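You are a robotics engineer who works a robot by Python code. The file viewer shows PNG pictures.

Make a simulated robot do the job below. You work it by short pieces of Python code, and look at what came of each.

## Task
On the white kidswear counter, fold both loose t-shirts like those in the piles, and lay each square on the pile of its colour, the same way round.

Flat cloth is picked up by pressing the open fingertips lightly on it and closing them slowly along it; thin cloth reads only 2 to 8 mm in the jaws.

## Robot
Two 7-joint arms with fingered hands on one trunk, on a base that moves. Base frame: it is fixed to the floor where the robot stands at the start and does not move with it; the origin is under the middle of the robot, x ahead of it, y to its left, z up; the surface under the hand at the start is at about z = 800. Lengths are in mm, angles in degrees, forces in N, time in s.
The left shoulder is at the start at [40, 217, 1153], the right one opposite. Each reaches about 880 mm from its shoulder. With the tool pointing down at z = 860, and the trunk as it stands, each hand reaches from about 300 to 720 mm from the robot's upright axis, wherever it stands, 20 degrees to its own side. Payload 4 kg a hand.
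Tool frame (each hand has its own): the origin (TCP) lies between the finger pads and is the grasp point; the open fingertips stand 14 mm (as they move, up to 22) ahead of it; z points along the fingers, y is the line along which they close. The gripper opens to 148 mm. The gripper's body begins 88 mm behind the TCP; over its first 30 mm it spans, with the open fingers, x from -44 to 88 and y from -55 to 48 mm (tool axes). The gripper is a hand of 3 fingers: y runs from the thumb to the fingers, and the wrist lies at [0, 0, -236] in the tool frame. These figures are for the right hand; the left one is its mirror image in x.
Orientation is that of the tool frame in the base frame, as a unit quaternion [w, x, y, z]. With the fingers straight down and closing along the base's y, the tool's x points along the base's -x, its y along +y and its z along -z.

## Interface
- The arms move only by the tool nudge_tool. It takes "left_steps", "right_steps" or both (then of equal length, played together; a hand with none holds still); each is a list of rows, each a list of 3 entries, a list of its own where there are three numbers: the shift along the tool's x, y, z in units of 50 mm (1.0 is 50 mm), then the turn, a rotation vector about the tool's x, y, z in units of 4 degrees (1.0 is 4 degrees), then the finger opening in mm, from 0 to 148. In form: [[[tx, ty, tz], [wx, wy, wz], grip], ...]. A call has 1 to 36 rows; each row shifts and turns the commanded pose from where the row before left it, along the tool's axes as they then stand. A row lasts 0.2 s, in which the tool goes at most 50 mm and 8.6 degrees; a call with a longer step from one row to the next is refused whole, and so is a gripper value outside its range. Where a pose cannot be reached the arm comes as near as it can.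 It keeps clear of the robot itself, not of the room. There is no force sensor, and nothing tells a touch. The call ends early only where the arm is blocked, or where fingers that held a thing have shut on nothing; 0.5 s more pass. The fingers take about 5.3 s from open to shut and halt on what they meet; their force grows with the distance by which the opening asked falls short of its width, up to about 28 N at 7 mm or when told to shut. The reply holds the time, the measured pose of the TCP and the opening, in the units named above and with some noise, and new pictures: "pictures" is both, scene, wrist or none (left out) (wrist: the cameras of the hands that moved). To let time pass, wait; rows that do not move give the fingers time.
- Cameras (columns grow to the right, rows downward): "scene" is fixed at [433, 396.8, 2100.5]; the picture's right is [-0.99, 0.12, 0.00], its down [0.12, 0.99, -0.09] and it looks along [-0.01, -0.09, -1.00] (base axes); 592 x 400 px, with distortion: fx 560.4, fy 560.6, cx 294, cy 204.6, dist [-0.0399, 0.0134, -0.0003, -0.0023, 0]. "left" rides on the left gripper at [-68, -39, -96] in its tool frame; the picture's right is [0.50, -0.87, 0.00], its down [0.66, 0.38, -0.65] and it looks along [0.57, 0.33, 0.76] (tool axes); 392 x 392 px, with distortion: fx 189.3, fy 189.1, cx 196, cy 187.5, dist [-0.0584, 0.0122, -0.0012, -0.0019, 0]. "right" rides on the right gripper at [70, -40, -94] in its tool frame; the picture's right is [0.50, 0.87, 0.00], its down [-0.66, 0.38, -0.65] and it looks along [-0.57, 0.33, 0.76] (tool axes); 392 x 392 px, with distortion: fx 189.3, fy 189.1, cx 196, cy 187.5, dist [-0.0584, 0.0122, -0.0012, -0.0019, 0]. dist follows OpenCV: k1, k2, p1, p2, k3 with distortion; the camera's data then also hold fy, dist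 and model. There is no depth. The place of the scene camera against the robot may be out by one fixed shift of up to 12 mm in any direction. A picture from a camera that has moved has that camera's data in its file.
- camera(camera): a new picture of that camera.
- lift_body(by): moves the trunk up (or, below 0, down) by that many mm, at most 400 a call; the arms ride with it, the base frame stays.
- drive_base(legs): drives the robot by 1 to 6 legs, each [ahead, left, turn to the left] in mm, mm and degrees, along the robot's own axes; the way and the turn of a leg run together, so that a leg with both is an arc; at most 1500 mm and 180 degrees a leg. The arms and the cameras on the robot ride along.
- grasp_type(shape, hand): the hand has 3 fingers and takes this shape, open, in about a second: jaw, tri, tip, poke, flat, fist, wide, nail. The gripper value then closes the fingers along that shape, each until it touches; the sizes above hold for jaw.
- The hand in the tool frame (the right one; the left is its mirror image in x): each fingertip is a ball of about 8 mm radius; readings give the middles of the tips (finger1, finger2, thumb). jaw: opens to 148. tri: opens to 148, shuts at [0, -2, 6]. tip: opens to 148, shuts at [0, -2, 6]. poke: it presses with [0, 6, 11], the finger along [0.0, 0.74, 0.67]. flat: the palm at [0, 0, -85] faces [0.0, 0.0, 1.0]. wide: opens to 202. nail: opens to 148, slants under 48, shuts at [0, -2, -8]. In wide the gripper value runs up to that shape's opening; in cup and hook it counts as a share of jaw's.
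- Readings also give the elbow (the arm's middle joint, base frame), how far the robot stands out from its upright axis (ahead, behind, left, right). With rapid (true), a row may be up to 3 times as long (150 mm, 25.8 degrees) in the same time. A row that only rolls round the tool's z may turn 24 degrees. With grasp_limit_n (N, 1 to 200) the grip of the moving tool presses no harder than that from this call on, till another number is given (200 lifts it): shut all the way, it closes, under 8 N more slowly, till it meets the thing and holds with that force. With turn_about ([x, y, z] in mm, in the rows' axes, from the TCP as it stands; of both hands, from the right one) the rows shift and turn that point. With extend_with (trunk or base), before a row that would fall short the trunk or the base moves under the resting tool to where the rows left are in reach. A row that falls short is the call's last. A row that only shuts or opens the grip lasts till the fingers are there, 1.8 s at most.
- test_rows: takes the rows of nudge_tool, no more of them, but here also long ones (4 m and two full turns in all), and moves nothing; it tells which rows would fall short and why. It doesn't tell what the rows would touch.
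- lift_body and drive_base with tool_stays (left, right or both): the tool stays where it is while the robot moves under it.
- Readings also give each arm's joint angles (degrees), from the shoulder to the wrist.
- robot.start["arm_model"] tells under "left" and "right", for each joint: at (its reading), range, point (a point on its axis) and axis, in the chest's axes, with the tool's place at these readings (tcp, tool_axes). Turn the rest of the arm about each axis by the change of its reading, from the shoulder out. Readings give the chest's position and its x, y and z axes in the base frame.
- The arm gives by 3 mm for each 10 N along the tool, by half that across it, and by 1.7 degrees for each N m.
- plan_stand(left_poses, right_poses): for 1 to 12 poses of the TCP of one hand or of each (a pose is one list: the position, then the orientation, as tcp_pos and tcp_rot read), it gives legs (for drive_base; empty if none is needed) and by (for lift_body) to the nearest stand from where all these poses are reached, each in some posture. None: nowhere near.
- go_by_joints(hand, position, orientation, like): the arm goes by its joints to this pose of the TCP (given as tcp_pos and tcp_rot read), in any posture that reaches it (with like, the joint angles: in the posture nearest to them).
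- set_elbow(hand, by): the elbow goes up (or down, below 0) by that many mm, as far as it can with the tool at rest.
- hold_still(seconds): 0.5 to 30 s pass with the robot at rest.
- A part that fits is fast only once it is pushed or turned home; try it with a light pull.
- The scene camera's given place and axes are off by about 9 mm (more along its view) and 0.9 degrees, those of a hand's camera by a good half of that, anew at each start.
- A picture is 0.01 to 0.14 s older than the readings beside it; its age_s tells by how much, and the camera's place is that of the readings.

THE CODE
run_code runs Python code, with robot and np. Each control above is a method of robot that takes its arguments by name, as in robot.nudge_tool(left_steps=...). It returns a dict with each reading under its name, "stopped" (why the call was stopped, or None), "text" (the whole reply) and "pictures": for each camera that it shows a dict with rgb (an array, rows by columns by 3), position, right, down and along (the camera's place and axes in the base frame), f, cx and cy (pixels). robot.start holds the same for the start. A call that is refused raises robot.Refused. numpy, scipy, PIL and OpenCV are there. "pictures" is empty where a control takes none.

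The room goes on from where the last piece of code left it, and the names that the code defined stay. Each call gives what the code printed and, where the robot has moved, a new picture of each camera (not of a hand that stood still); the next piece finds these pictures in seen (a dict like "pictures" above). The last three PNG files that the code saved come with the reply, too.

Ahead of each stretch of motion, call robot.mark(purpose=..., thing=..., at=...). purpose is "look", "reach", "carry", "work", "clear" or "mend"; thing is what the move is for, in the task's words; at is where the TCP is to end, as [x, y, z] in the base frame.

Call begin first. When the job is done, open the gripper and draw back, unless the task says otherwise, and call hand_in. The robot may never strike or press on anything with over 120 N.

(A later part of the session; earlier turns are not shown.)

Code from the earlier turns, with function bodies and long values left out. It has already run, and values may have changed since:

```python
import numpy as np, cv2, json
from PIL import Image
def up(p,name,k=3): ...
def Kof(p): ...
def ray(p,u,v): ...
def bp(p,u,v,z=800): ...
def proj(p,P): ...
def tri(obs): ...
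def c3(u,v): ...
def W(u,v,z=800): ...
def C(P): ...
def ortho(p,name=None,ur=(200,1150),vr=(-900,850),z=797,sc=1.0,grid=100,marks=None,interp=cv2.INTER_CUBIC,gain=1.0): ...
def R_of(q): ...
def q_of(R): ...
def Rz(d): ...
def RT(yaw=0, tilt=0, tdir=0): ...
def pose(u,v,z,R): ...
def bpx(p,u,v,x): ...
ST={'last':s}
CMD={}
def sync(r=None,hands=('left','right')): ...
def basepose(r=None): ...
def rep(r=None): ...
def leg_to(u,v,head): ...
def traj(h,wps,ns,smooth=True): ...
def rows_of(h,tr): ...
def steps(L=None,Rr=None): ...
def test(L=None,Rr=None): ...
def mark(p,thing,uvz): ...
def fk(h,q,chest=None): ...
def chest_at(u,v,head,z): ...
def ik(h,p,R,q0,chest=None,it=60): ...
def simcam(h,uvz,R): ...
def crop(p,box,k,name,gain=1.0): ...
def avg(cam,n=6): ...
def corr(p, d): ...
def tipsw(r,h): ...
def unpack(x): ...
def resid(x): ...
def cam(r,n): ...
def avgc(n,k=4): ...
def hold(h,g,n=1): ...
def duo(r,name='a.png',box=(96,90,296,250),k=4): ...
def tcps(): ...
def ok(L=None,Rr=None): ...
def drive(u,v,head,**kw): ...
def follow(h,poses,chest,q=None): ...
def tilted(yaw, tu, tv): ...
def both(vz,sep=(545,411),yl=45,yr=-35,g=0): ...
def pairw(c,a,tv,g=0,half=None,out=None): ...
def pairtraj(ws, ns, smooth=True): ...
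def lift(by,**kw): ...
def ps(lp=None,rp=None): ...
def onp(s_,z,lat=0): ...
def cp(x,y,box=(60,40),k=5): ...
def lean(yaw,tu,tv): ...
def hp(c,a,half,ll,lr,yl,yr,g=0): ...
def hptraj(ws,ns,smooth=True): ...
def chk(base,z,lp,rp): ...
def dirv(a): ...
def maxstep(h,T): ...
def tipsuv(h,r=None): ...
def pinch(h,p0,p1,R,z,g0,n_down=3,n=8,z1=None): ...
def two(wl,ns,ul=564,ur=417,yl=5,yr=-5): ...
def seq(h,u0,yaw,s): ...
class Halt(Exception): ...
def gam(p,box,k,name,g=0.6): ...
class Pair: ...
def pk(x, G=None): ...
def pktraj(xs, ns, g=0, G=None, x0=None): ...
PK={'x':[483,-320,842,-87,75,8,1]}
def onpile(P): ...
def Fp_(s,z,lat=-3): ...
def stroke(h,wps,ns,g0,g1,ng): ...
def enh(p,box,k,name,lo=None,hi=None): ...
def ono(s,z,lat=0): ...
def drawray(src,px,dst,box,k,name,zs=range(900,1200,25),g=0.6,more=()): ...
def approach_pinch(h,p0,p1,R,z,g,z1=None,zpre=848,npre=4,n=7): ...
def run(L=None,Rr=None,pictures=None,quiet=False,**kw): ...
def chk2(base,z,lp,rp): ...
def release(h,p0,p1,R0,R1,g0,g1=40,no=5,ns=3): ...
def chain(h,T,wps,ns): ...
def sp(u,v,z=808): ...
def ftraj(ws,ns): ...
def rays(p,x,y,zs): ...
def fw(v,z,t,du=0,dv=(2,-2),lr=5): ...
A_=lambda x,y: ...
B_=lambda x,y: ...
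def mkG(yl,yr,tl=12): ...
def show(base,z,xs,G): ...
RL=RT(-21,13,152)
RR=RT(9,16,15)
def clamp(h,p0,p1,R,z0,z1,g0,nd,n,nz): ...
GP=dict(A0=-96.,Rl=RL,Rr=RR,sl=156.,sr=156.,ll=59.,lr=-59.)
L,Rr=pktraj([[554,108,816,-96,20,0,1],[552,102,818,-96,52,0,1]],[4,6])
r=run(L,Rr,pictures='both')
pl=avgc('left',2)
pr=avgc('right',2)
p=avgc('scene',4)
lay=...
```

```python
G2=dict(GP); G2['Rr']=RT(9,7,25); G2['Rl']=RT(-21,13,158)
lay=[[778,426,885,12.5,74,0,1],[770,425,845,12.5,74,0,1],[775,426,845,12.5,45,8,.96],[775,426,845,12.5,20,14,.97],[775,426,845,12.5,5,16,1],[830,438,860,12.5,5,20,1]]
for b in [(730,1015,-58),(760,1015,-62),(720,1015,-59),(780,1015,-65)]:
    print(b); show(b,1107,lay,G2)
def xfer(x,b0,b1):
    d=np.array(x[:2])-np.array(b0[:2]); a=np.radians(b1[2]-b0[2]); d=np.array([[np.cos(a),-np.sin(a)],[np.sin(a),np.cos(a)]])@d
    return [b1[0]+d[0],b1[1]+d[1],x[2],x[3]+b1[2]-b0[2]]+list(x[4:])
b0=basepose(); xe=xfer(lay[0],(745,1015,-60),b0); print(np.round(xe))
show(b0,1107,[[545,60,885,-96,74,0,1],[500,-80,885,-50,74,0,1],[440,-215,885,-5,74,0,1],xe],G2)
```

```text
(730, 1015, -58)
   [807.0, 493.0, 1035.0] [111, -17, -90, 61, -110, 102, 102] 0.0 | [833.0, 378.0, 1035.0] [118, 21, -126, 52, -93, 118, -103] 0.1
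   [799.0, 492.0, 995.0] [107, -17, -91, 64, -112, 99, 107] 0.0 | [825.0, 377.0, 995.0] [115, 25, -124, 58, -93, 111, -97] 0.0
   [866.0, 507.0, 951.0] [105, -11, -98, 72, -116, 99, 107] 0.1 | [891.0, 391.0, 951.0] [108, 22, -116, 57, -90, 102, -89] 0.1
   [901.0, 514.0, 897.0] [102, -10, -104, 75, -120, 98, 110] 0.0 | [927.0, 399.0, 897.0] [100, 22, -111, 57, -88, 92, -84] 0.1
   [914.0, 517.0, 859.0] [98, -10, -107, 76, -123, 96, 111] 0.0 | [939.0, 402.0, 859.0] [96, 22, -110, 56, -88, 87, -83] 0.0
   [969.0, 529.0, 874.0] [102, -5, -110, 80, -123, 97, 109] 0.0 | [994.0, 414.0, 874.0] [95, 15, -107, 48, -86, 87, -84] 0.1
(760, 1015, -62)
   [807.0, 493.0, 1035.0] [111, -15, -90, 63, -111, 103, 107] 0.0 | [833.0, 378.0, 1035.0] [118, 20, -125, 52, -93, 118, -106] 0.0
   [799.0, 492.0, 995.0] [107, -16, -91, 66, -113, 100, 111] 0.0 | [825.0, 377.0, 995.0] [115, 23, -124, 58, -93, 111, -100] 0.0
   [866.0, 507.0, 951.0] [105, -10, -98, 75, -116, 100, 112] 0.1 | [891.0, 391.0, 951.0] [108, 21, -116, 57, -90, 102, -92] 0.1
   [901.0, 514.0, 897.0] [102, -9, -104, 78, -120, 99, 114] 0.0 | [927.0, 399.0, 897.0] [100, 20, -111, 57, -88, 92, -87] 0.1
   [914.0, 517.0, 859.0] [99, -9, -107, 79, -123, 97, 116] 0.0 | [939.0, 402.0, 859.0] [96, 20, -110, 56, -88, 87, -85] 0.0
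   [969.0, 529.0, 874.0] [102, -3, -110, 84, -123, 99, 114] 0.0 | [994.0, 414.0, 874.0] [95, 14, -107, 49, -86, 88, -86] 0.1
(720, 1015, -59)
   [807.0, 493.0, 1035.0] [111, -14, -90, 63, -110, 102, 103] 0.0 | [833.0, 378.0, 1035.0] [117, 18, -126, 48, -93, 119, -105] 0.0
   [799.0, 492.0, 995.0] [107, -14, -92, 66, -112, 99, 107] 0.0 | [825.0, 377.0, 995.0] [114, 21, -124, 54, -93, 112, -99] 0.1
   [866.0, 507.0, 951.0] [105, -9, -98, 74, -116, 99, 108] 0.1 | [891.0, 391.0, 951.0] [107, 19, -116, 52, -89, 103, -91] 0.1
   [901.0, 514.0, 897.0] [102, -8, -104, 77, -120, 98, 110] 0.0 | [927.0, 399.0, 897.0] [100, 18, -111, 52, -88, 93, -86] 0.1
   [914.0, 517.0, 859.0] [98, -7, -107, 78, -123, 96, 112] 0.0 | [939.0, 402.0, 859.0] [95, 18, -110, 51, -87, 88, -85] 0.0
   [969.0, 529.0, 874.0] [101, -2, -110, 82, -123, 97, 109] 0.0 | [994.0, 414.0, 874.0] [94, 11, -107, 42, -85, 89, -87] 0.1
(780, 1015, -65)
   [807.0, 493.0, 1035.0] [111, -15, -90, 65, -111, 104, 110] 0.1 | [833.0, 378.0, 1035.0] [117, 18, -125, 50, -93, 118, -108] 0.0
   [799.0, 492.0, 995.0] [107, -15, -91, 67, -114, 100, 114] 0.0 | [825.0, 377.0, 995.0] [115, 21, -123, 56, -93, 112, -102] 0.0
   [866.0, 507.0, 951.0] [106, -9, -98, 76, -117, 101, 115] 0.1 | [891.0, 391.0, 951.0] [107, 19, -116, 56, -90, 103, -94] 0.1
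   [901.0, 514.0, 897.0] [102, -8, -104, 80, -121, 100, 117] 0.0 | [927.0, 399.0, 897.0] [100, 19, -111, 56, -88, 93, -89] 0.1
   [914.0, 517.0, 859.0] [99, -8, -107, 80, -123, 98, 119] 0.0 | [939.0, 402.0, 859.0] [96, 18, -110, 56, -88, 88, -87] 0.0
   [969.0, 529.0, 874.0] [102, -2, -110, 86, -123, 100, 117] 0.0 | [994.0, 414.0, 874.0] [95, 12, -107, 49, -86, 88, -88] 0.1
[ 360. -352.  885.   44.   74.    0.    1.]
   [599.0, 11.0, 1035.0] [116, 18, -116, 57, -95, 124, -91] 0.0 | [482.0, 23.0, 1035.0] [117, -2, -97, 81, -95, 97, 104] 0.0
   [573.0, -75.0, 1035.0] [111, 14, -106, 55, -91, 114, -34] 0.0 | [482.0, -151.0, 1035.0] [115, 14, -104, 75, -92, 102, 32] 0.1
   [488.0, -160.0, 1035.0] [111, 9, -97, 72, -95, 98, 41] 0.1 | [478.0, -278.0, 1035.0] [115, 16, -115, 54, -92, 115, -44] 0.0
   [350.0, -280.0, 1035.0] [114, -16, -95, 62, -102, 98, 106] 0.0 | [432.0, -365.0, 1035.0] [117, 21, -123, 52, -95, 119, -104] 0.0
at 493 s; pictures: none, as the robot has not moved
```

```python
GP=G2
mark('carry','folded orange t-shirt: to the orange pile',(820,435,1035))
L,Rr=pktraj([[545,60,880,-92,74,0,1],[503,-75,888,-52,74,0,1],[440,-215,888,-5,74,0,1],[360,-352,888,44,74,0,1]],[6,8,8,9])
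print(ok(L,Rr),maxstep('left',L),maxstep('right',Rr))
r=run(L,Rr,pictures='both'); PK['x']=PK['nxt']
pl=avgc('left',2); pr=avgc('right',2)
Image.fromarray(np.hstack([cv2.resize(x['rgb'].astype(np.uint8),None,fx=2,fy=2,interpolation=cv2.INTER_CUBIC) for x in (pl,pr)])).save('a.png')
```

```text
OK (np.float64(24.0), np.float64(6.3)) (np.float64(23.9), np.float64(6.3))
t 501.0 stopped None base [ 27.4 134.9 -28.9] chest z 1106.0
  left uvz [ 350.2 -283.1 1038.4] err [ 0.2 -3.4  0.4] ang 0.2 open 19.4 tipz [1025.7 1030.5 1027.9] q [120, -16, -101, 64, -93, 92, 108] elb [ 371.   43. 1272.]
  right uvz [ 431.  -366.3 1038.1] err [-1.  -1.7  0.1] ang 0.2 open 13.9 tipz [1026.5 1027.8 1025.2] q [118, 22, -120, 55, -98, 120, -103] elb [ 178. -331. 1258.]
at 502 s; pictures: scene, right, left, a.png
```

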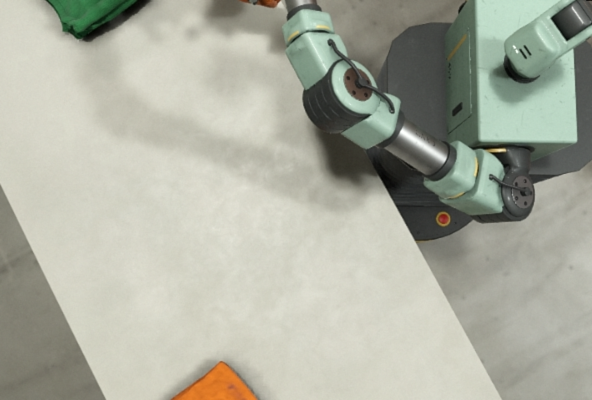

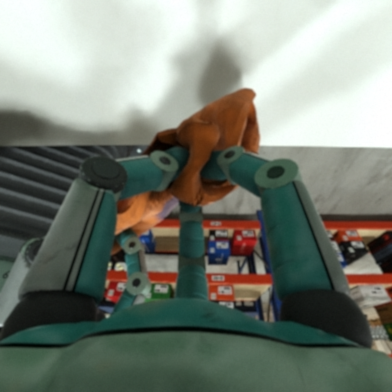

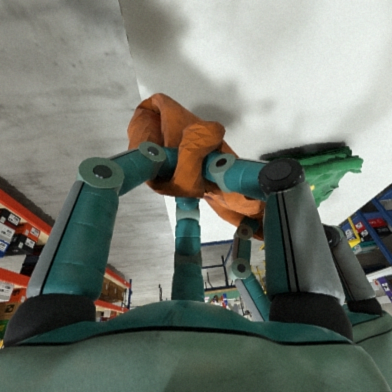

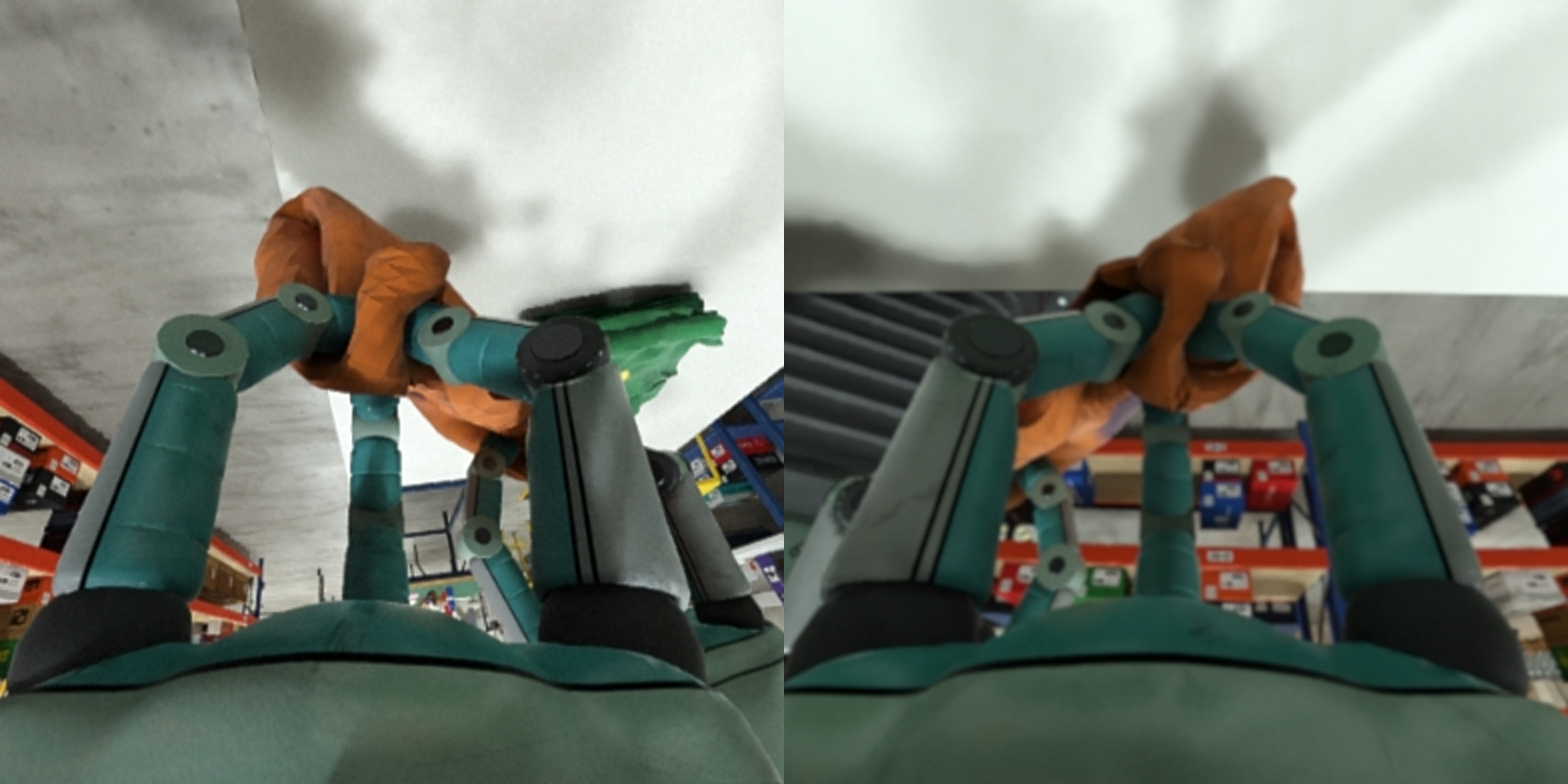

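```python
b0=basepose()
print(leg_to(15,1040,-29))
r=drive(15,1040,-29)
pl=avgc('left',2); pr=avgc('right',2)
Image.fromarray(np.hstack([cv2.resize(x['rgb'].astype(np.uint8),None,fx=2,fy=2,interpolation=cv2.INTER_CUBIC) for x in (pl,pr)])).save('a.png')
a=ortho(pl,None,ur=(200,1150),vr=(250,1000),z=800,sc=1,grid=100)
b=ortho(pr,None,ur=(200,1150),vr=(250,1000),z=800,sc=1,grid=100)
Image.fromarray(np.hstack([a,b])).save('b.png')
```

```text
[-448.97125315417776, 785.9944891968721, -0.10000000000000142]
t 506.7 stopped None base [  20.1 1039.9  -28.7] chest z 1106.0
  left uvz [ 342.7  629.8 1038.3] err [0. 0. 0.] ang 0.0 open 19.4 tipz [1025.6 1030.4 1027.8] q [120, -16, -101, 64, -93, 92, 108] elb [ 361.  955. 1272.]
  right uvz [ 424.3  547.4 1038.9] err [0. 0. 0.] ang 0.0 open 13.9 tipz [1027.3 1028.6 1026. ] q [118, 22, -120, 56, -98, 120, -103] elb [ 171.  581. 1258.]
at 507 s; pictures: scene, right, left, a.png, b.png
```

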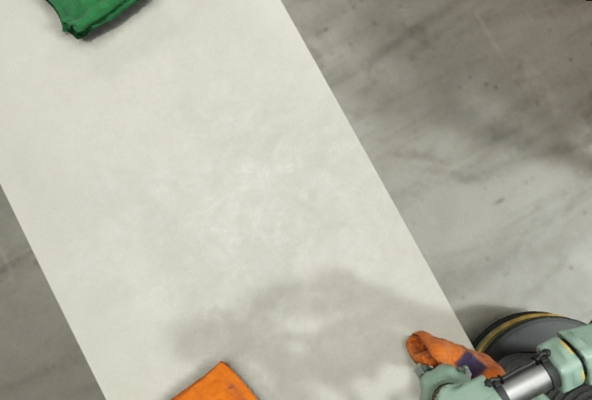

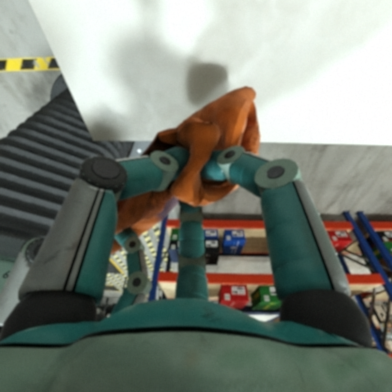

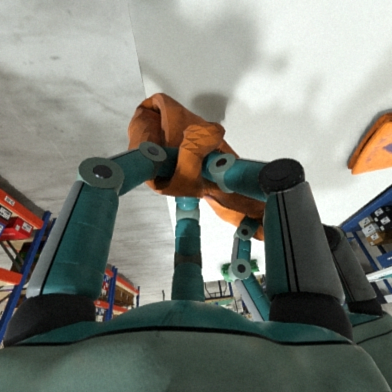

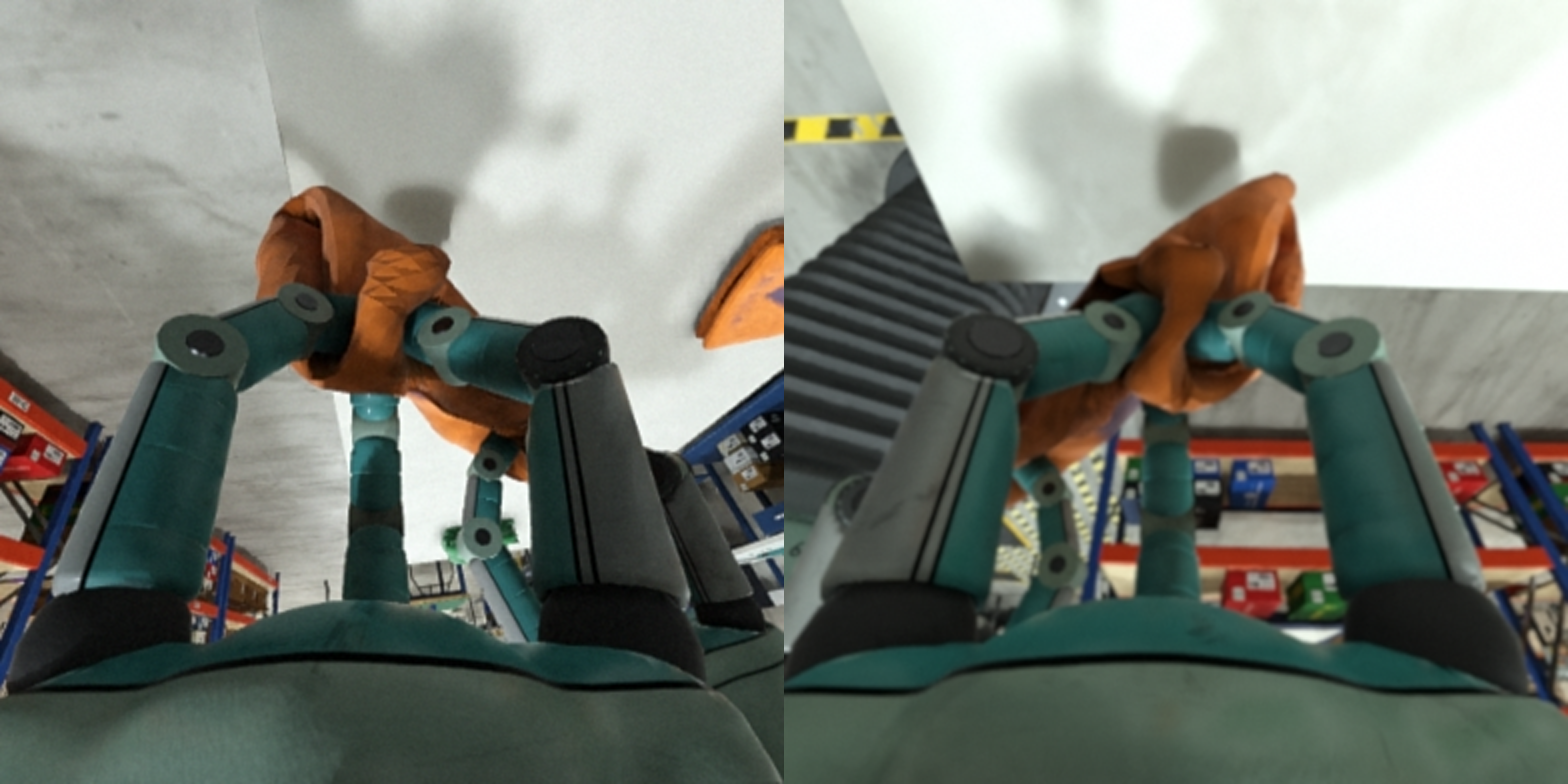

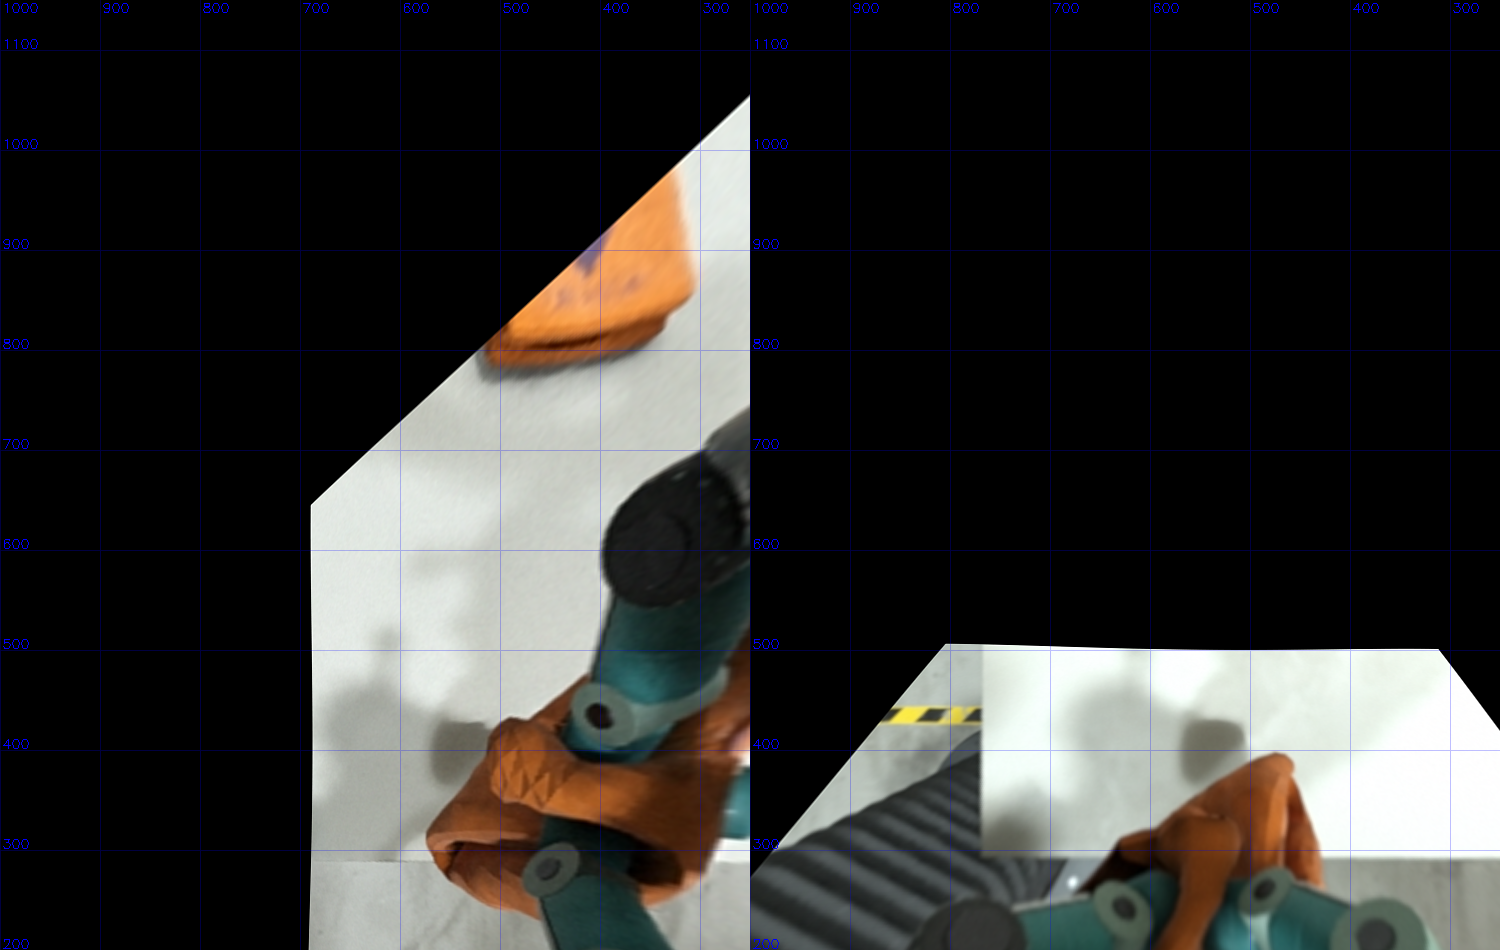

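```python
print(basepose(), ST['last']['left_opening'], ST['last']['right_opening'])
mark('carry','folded orange t-shirt: to the orange pile',(820,445,1038))
r=drive(745,1030,-60)
PK['x']=xfer(PK['x'],b0,basepose()); print(np.round(PK['x'],1))
print([np.round(q[0]) for q in pk(PK['x'])],tcps())
pl=avgc('left',3); pr=avgc('right',3)
Image.fromarray(np.hstack([cv2.resize(x['rgb'].astype(np.uint8),None,fx=2,fy=2,interpolation=cv2.INTER_CUBIC) for x in (pl,pr)])).save('a.png')
a=ortho(pl,None,ur=(680,1080),vr=(280,640),z=830,sc=2,grid=50)
b=ortho(pr,None,ur=(680,1080),vr=(280,640),z=830,sc=2,grid=50)
Image.fromarray(np.hstack([a,b])).save('b.png')
```

```text
(np.float64(20.141958018167788), np.float64(1039.949110066062), np.float64(-28.7)) 19.4 13.9
t 511.4 stopped None base [ 748.1 1047.5  -59.1] chest z 1106.0
  left uvz [ 815.2  528.1 1037.8] err [0. 0. 0.] ang 0.0 open 19.4 tipz [1026.4 1030.5 1027.3] q [120, -16, -101, 64, -93, 92, 108] elb [ 996.  800. 1271.]
  right uvz [ 844.   416.3 1038.2] err [0. 0. 0.] ang 0.0 open 13.9 tipz [1026.6 1028.  1025.2] q [118, 22, -120, 56, -98, 120, -103] elb [ 641.  573. 1258.]
[790.6 459.4 888.   13.8  74.    0.    1. ]
[array([ 818.,  527., 1038.]), array([ 846.,  412., 1038.])] [array([ 815.18117904,  528.06642133, 1037.8       ]), array([ 843.96808518,  416.25392634, 1038.2       ])]
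at 512 s; pictures: scene, right, left, a.png, b.png
```

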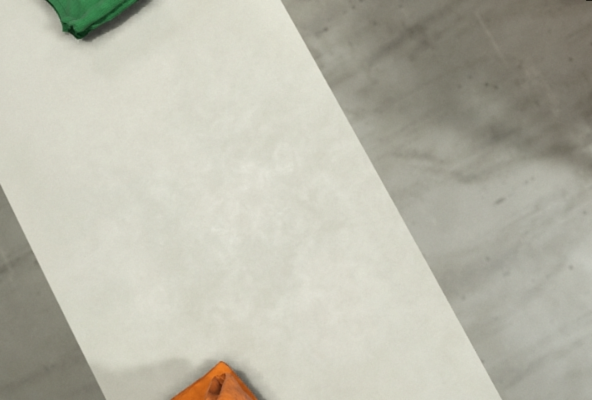

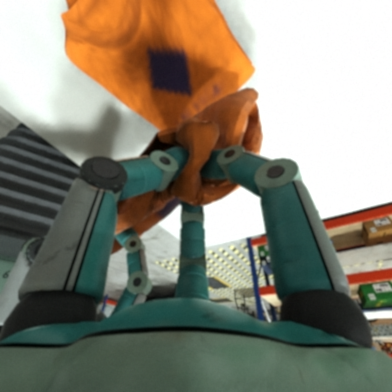

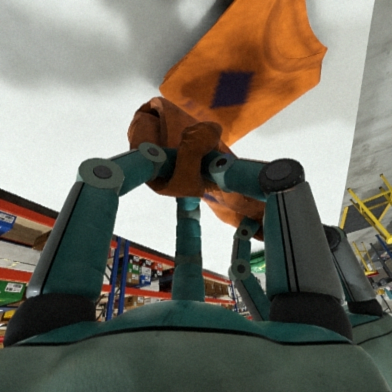

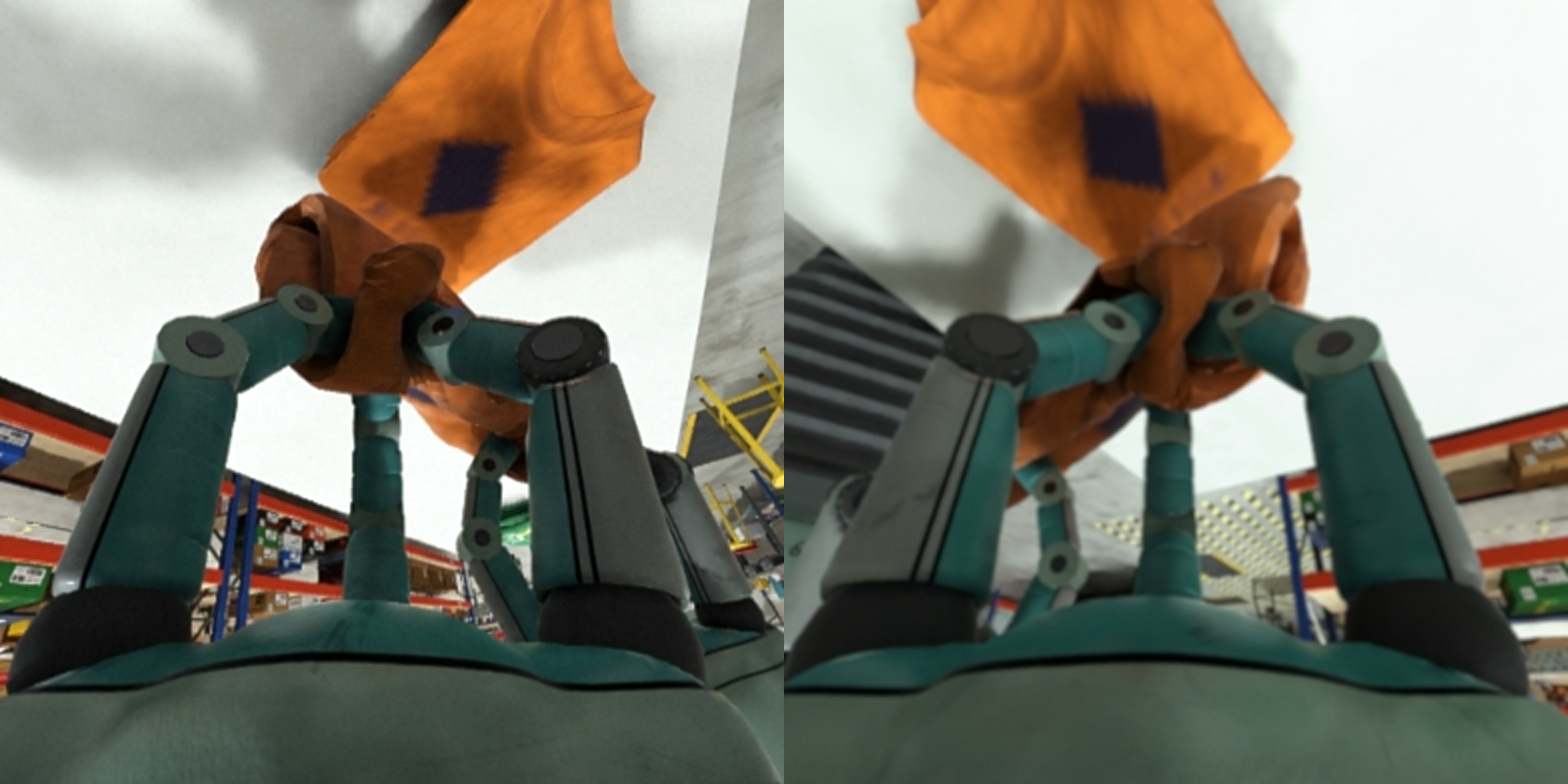

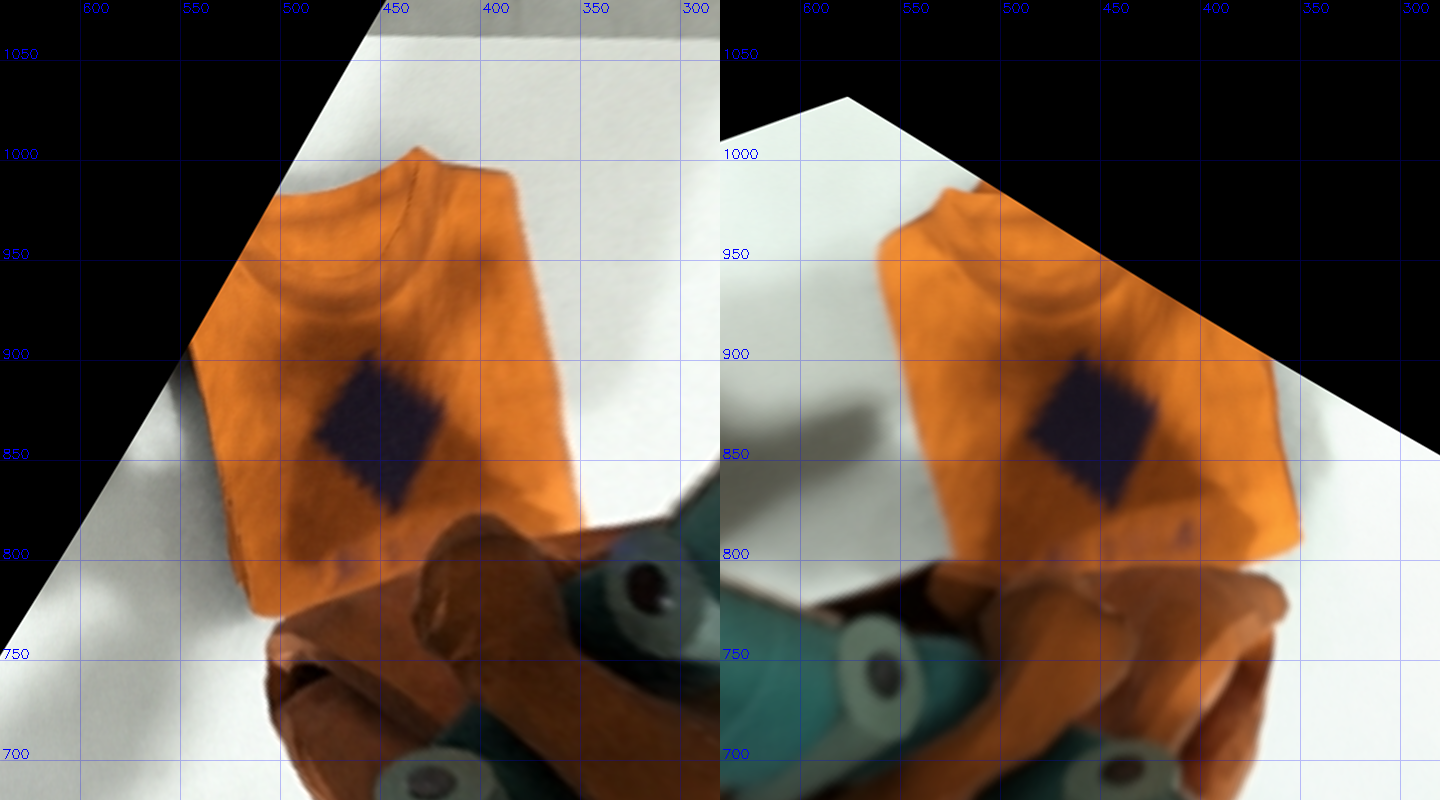

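```python
OPL,OPR=pl,pr
O0=np.array([786.,432.]); OA=12.7; OD=np.array([np.cos(np.radians(OA)),np.sin(np.radians(OA))]); ON=np.array([-OD[1],OD[0]])
ps_=avgc('scene',8)
gam(ps_,(165,345,275,400),10,'o.png',0.8)
gam(pl,(115,80,275,250),6,'a.png',0.6)
gam(pr,(105,75,275,250),6,'b.png',0.6)
print(C(pl['position']),C(pr['position']))
print('L corner',rays(pl,158,98,[870,885,900,915]))
print('R corner',rays(pr,255,90,[870,885,900,915]))
```

```text
[ 855.3608991   610.15472814 1118.67715935] [ 913.19905    369.1202729 1123.2473543]
L corner [[776.0, 517.0, 870.0], [781.0, 522.0, 885.0], [786.0, 528.0, 900.0], [790.0, 534.0, 915.0]]
R corner [[801.0, 359.0, 870.0], [808.0, 360.0, 885.0], [814.0, 360.0, 900.0], [821.0, 361.0, 915.0]]
at 512 s; pictures: o.png, a.png, b.png
```

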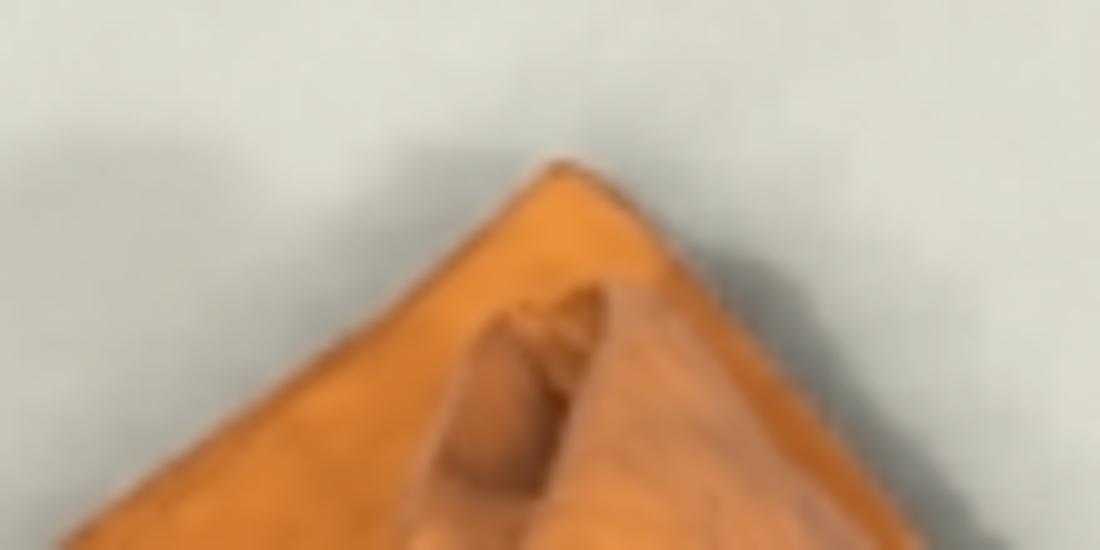

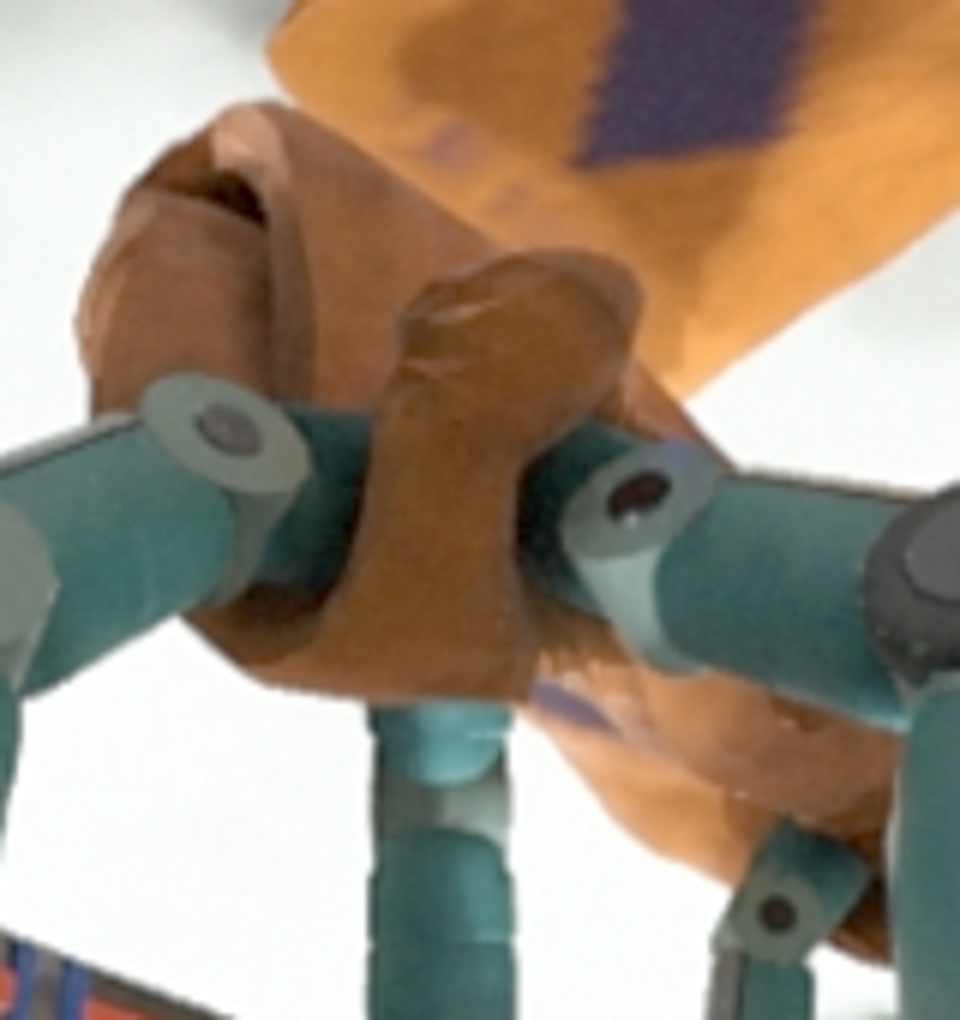

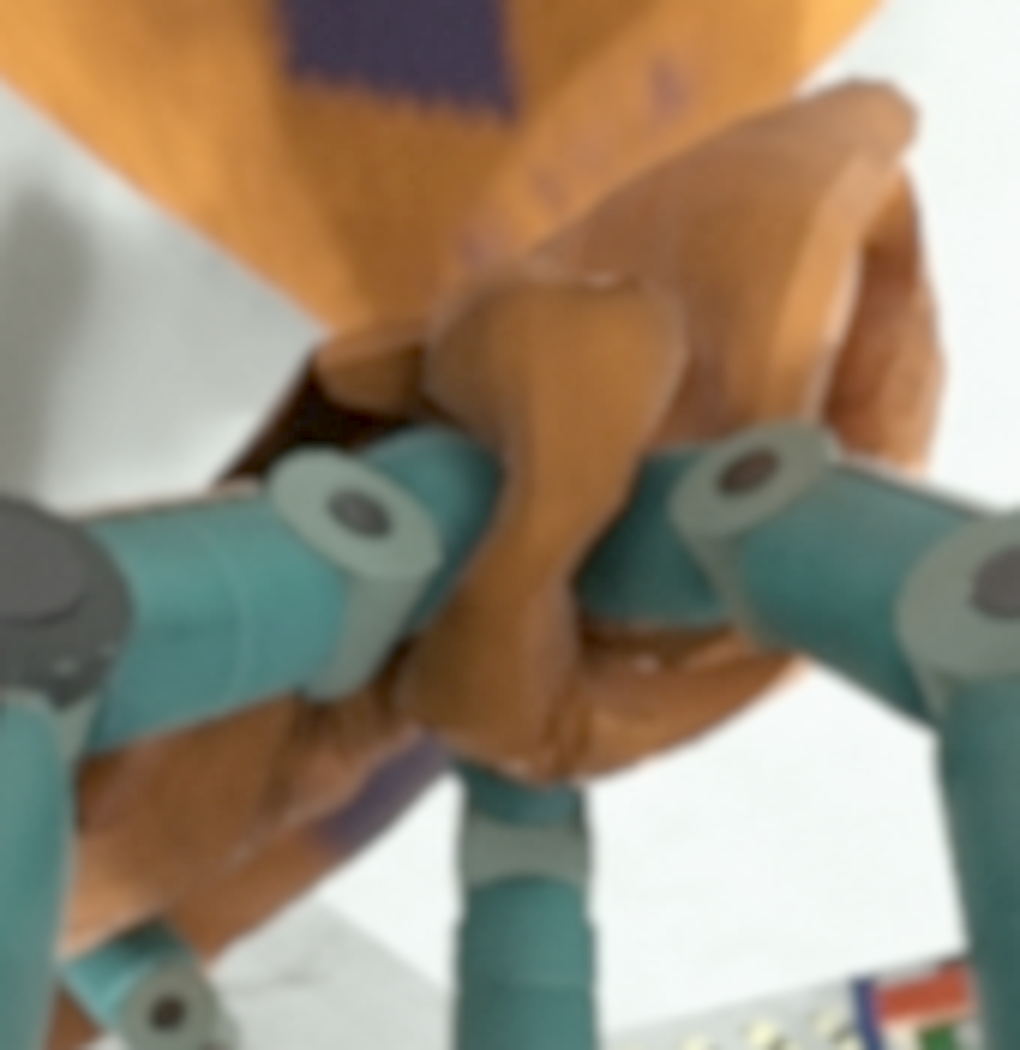

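```python
for nm,a,b in [('R corner under',(ps_,215.5,376.5),(pr,105+890/6,75+110/6)),('R corner top',(ps_,225.5,374.0),(pr,105+905/6,75+170/6)),('R top2',(ps_,225.5,374.0),(pr,105+945/6,75+360/6)),('R under2',(ps_,212,380),(pr,105+850/6,75+200/6))]:
    X,res=tri([a,b]); print(nm,np.round(C(X),1),np.round(res,1))
for z in (865,880,895,910,925):
    X=bp(pl,158,98,z); q=proj(pr,np.array(X)[None])[0]; print(z,np.round(C(X)),np.round((q-[105,75])*6), np.round(proj(ps_,np.array(X)[None])[0]))
for z in (865,880,895,910,925):
    X=bp(pr,254,92,z); q=proj(pl,np.array(X)[None])[0]; print(z,np.round(C(X)),np.round((q-[115,80])*6),np.round((proj(ps_,np.array(X)[None])[0]-[165,345])*10))
print('pile corner in scene',np.round(C(bp(ps_,221.2,361.5,828))))
```

```text
R corner under [815.1 359.1 905.3] [4.5 4.5]
R corner top [797.  362.9 895.2] [1.6 1.6]
R top2 [786.4 362.9 944. ] [7.7 7.7]
R under2 [818.  364.6 934.3] [10.7 10.7]
865 [774. 515. 865.] [390. 456.] [270. 430.]
880 [779. 521. 880.] [355. 486.] [269. 435.]
895 [784. 526. 895.] [319. 518.] [268. 441.]
910 [789. 532. 910.] [279. 552.] [267. 447.]
925 [794. 537. 925.] [237. 588.] [266. 453.]
865 [797. 361. 865.] [631. 473.] [623. 259.]
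880 [804. 362. 880.] [660. 496.] [588. 290.]
895 [810. 362. 895.] [691. 521.] [552. 323.]
910 [817. 362. 910.] [725. 548.] [514. 357.]
925 [824. 363. 925.] [761. 577.] [476. 391.]
pile corner in scene [807. 341. 828.]
at 512 s; pictures: none, as the robot has not moved
```

```python
G3=dict(GP); G3.update(A0=-89.,sl=159.,sr=145.,ll=62.,lr=-53.)
def xo(s,z,phi,pitch,k=1,lat=0,dA=0): 
    p=ono(s,z,lat); return [p[0],p[1],z,OA+dA,phi,pitch,k]
lay=[xo(-6,880,74,0),xo(-6,843,72,3),xo(-6,843,45,8,.97),xo(-5,843,20,14,.98),xo(-4,843,5,16,1),xo(45,860,5,20,1)]
show(basepose(),1106,lay,G3)
GP=G3; PK['x']=xo(0,888,74,0)
L,Rr=pktraj(lay[:5],[3,4,6,5,3]); print(ok(L,Rr))
```

```text
[809.0, 501.0, 1033.0] [111, -21, -91, 51, -108, 102, 90] 0.0 | [831.0, 388.0, 1019.0] [115, 21, -127, 46, -93, 118, -102] 0.1
   [814.0, 502.0, 994.0] [108, -21, -94, 54, -110, 100, 93] 0.0 | [836.0, 389.0, 981.0] [112, 24, -123, 51, -92, 110, -96] 0.0
   [873.0, 515.0, 952.0] [105, -14, -98, 64, -113, 98, 96] 0.2 | [889.0, 401.0, 942.0] [106, 21, -117, 50, -89, 103, -90] 0.1
   [910.0, 524.0, 896.0] [101, -12, -104, 68, -117, 97, 99] 0.1 | [923.0, 409.0, 892.0] [99, 21, -112, 50, -87, 94, -85] 0.1
   [923.0, 526.0, 857.0] [98, -12, -107, 69, -120, 94, 101] 0.0 | [935.0, 411.0, 856.0] [95, 21, -111, 49, -86, 89, -84] 0.0
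   [971.0, 537.0, 874.0] [101, -7, -109, 73, -120, 96, 99] 0.0 | [982.0, 422.0, 873.0] [95, 16, -108, 43, -84, 90, -85] 0.1
OK
at 512 s; pictures: scene
```

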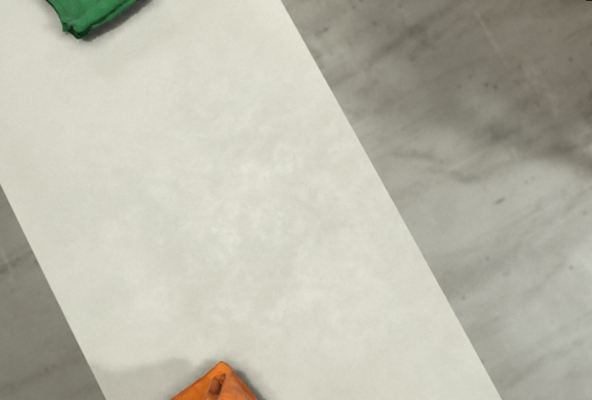

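```python
mark('carry','folded orange t-shirt: onto the orange pile',(923,526,857))
L,Rr=pktraj([xo(-6,857,74,2)],[6])
r=run(L,Rr,pictures='both'); PK['x']=PK['nxt']
pl=avgc('left',3); pr=avgc('right',3); ps_=avgc('scene',6)
OUT=[(772,513),(808,349),(994,385),(1006,431),(986,526),(960,560)]
def outl(p,name=None,z=832,ur=(700,1050),vr=(300,620),sc=2.4,gain=1.0):
    im=ortho(p,None,ur=ur,vr=vr,z=z,sc=sc,grid=50,gain=gain)
    pts=np.array([[(vr[1]-v)*sc,(ur[1]-u)*sc] for u,v in OUT]).astype(np.int32)
    cv2.polylines(im,[pts],True,(0,255,255),1); return im
Image.fromarray(np.hstack([outl(pl,z=840),outl(pr,z=840)])).save('b.png')
gam(ps_,(165,345,275,400),8,'o.png',0.8)
Image.fromarray(np.hstack([cv2.resize(x['rgb'].astype(np.uint8),None,fx=2,fy=2,interpolation=cv2.INTER_CUBIC) for x in (pl,pr)])).save('a.png')
```

```text
t 513.5 stopped None base [ 748.2 1047.4  -59.1] chest z 1106.0
  left uvz [ 808.9  500.7 1010. ] err [-0.3 -0.1  0.2] ang 0.2 open 19.4 tipz [ 998.5 1001.6  999.8] q [116, -20, -103, 55, -93, 92, 96] elb [ 974.  785. 1244.]
  right uvz [830.  388.3 996.2] err [-0.8  0.6 -0.2] ang 0.4 open 13.9 tipz [984.4 986.  983.5] q [113, 25, -119, 53, -98, 115, -96] elb [ 632.  559. 1227.]
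at 514 s; pictures: scene, right, left, b.png, o.png, a.png
```

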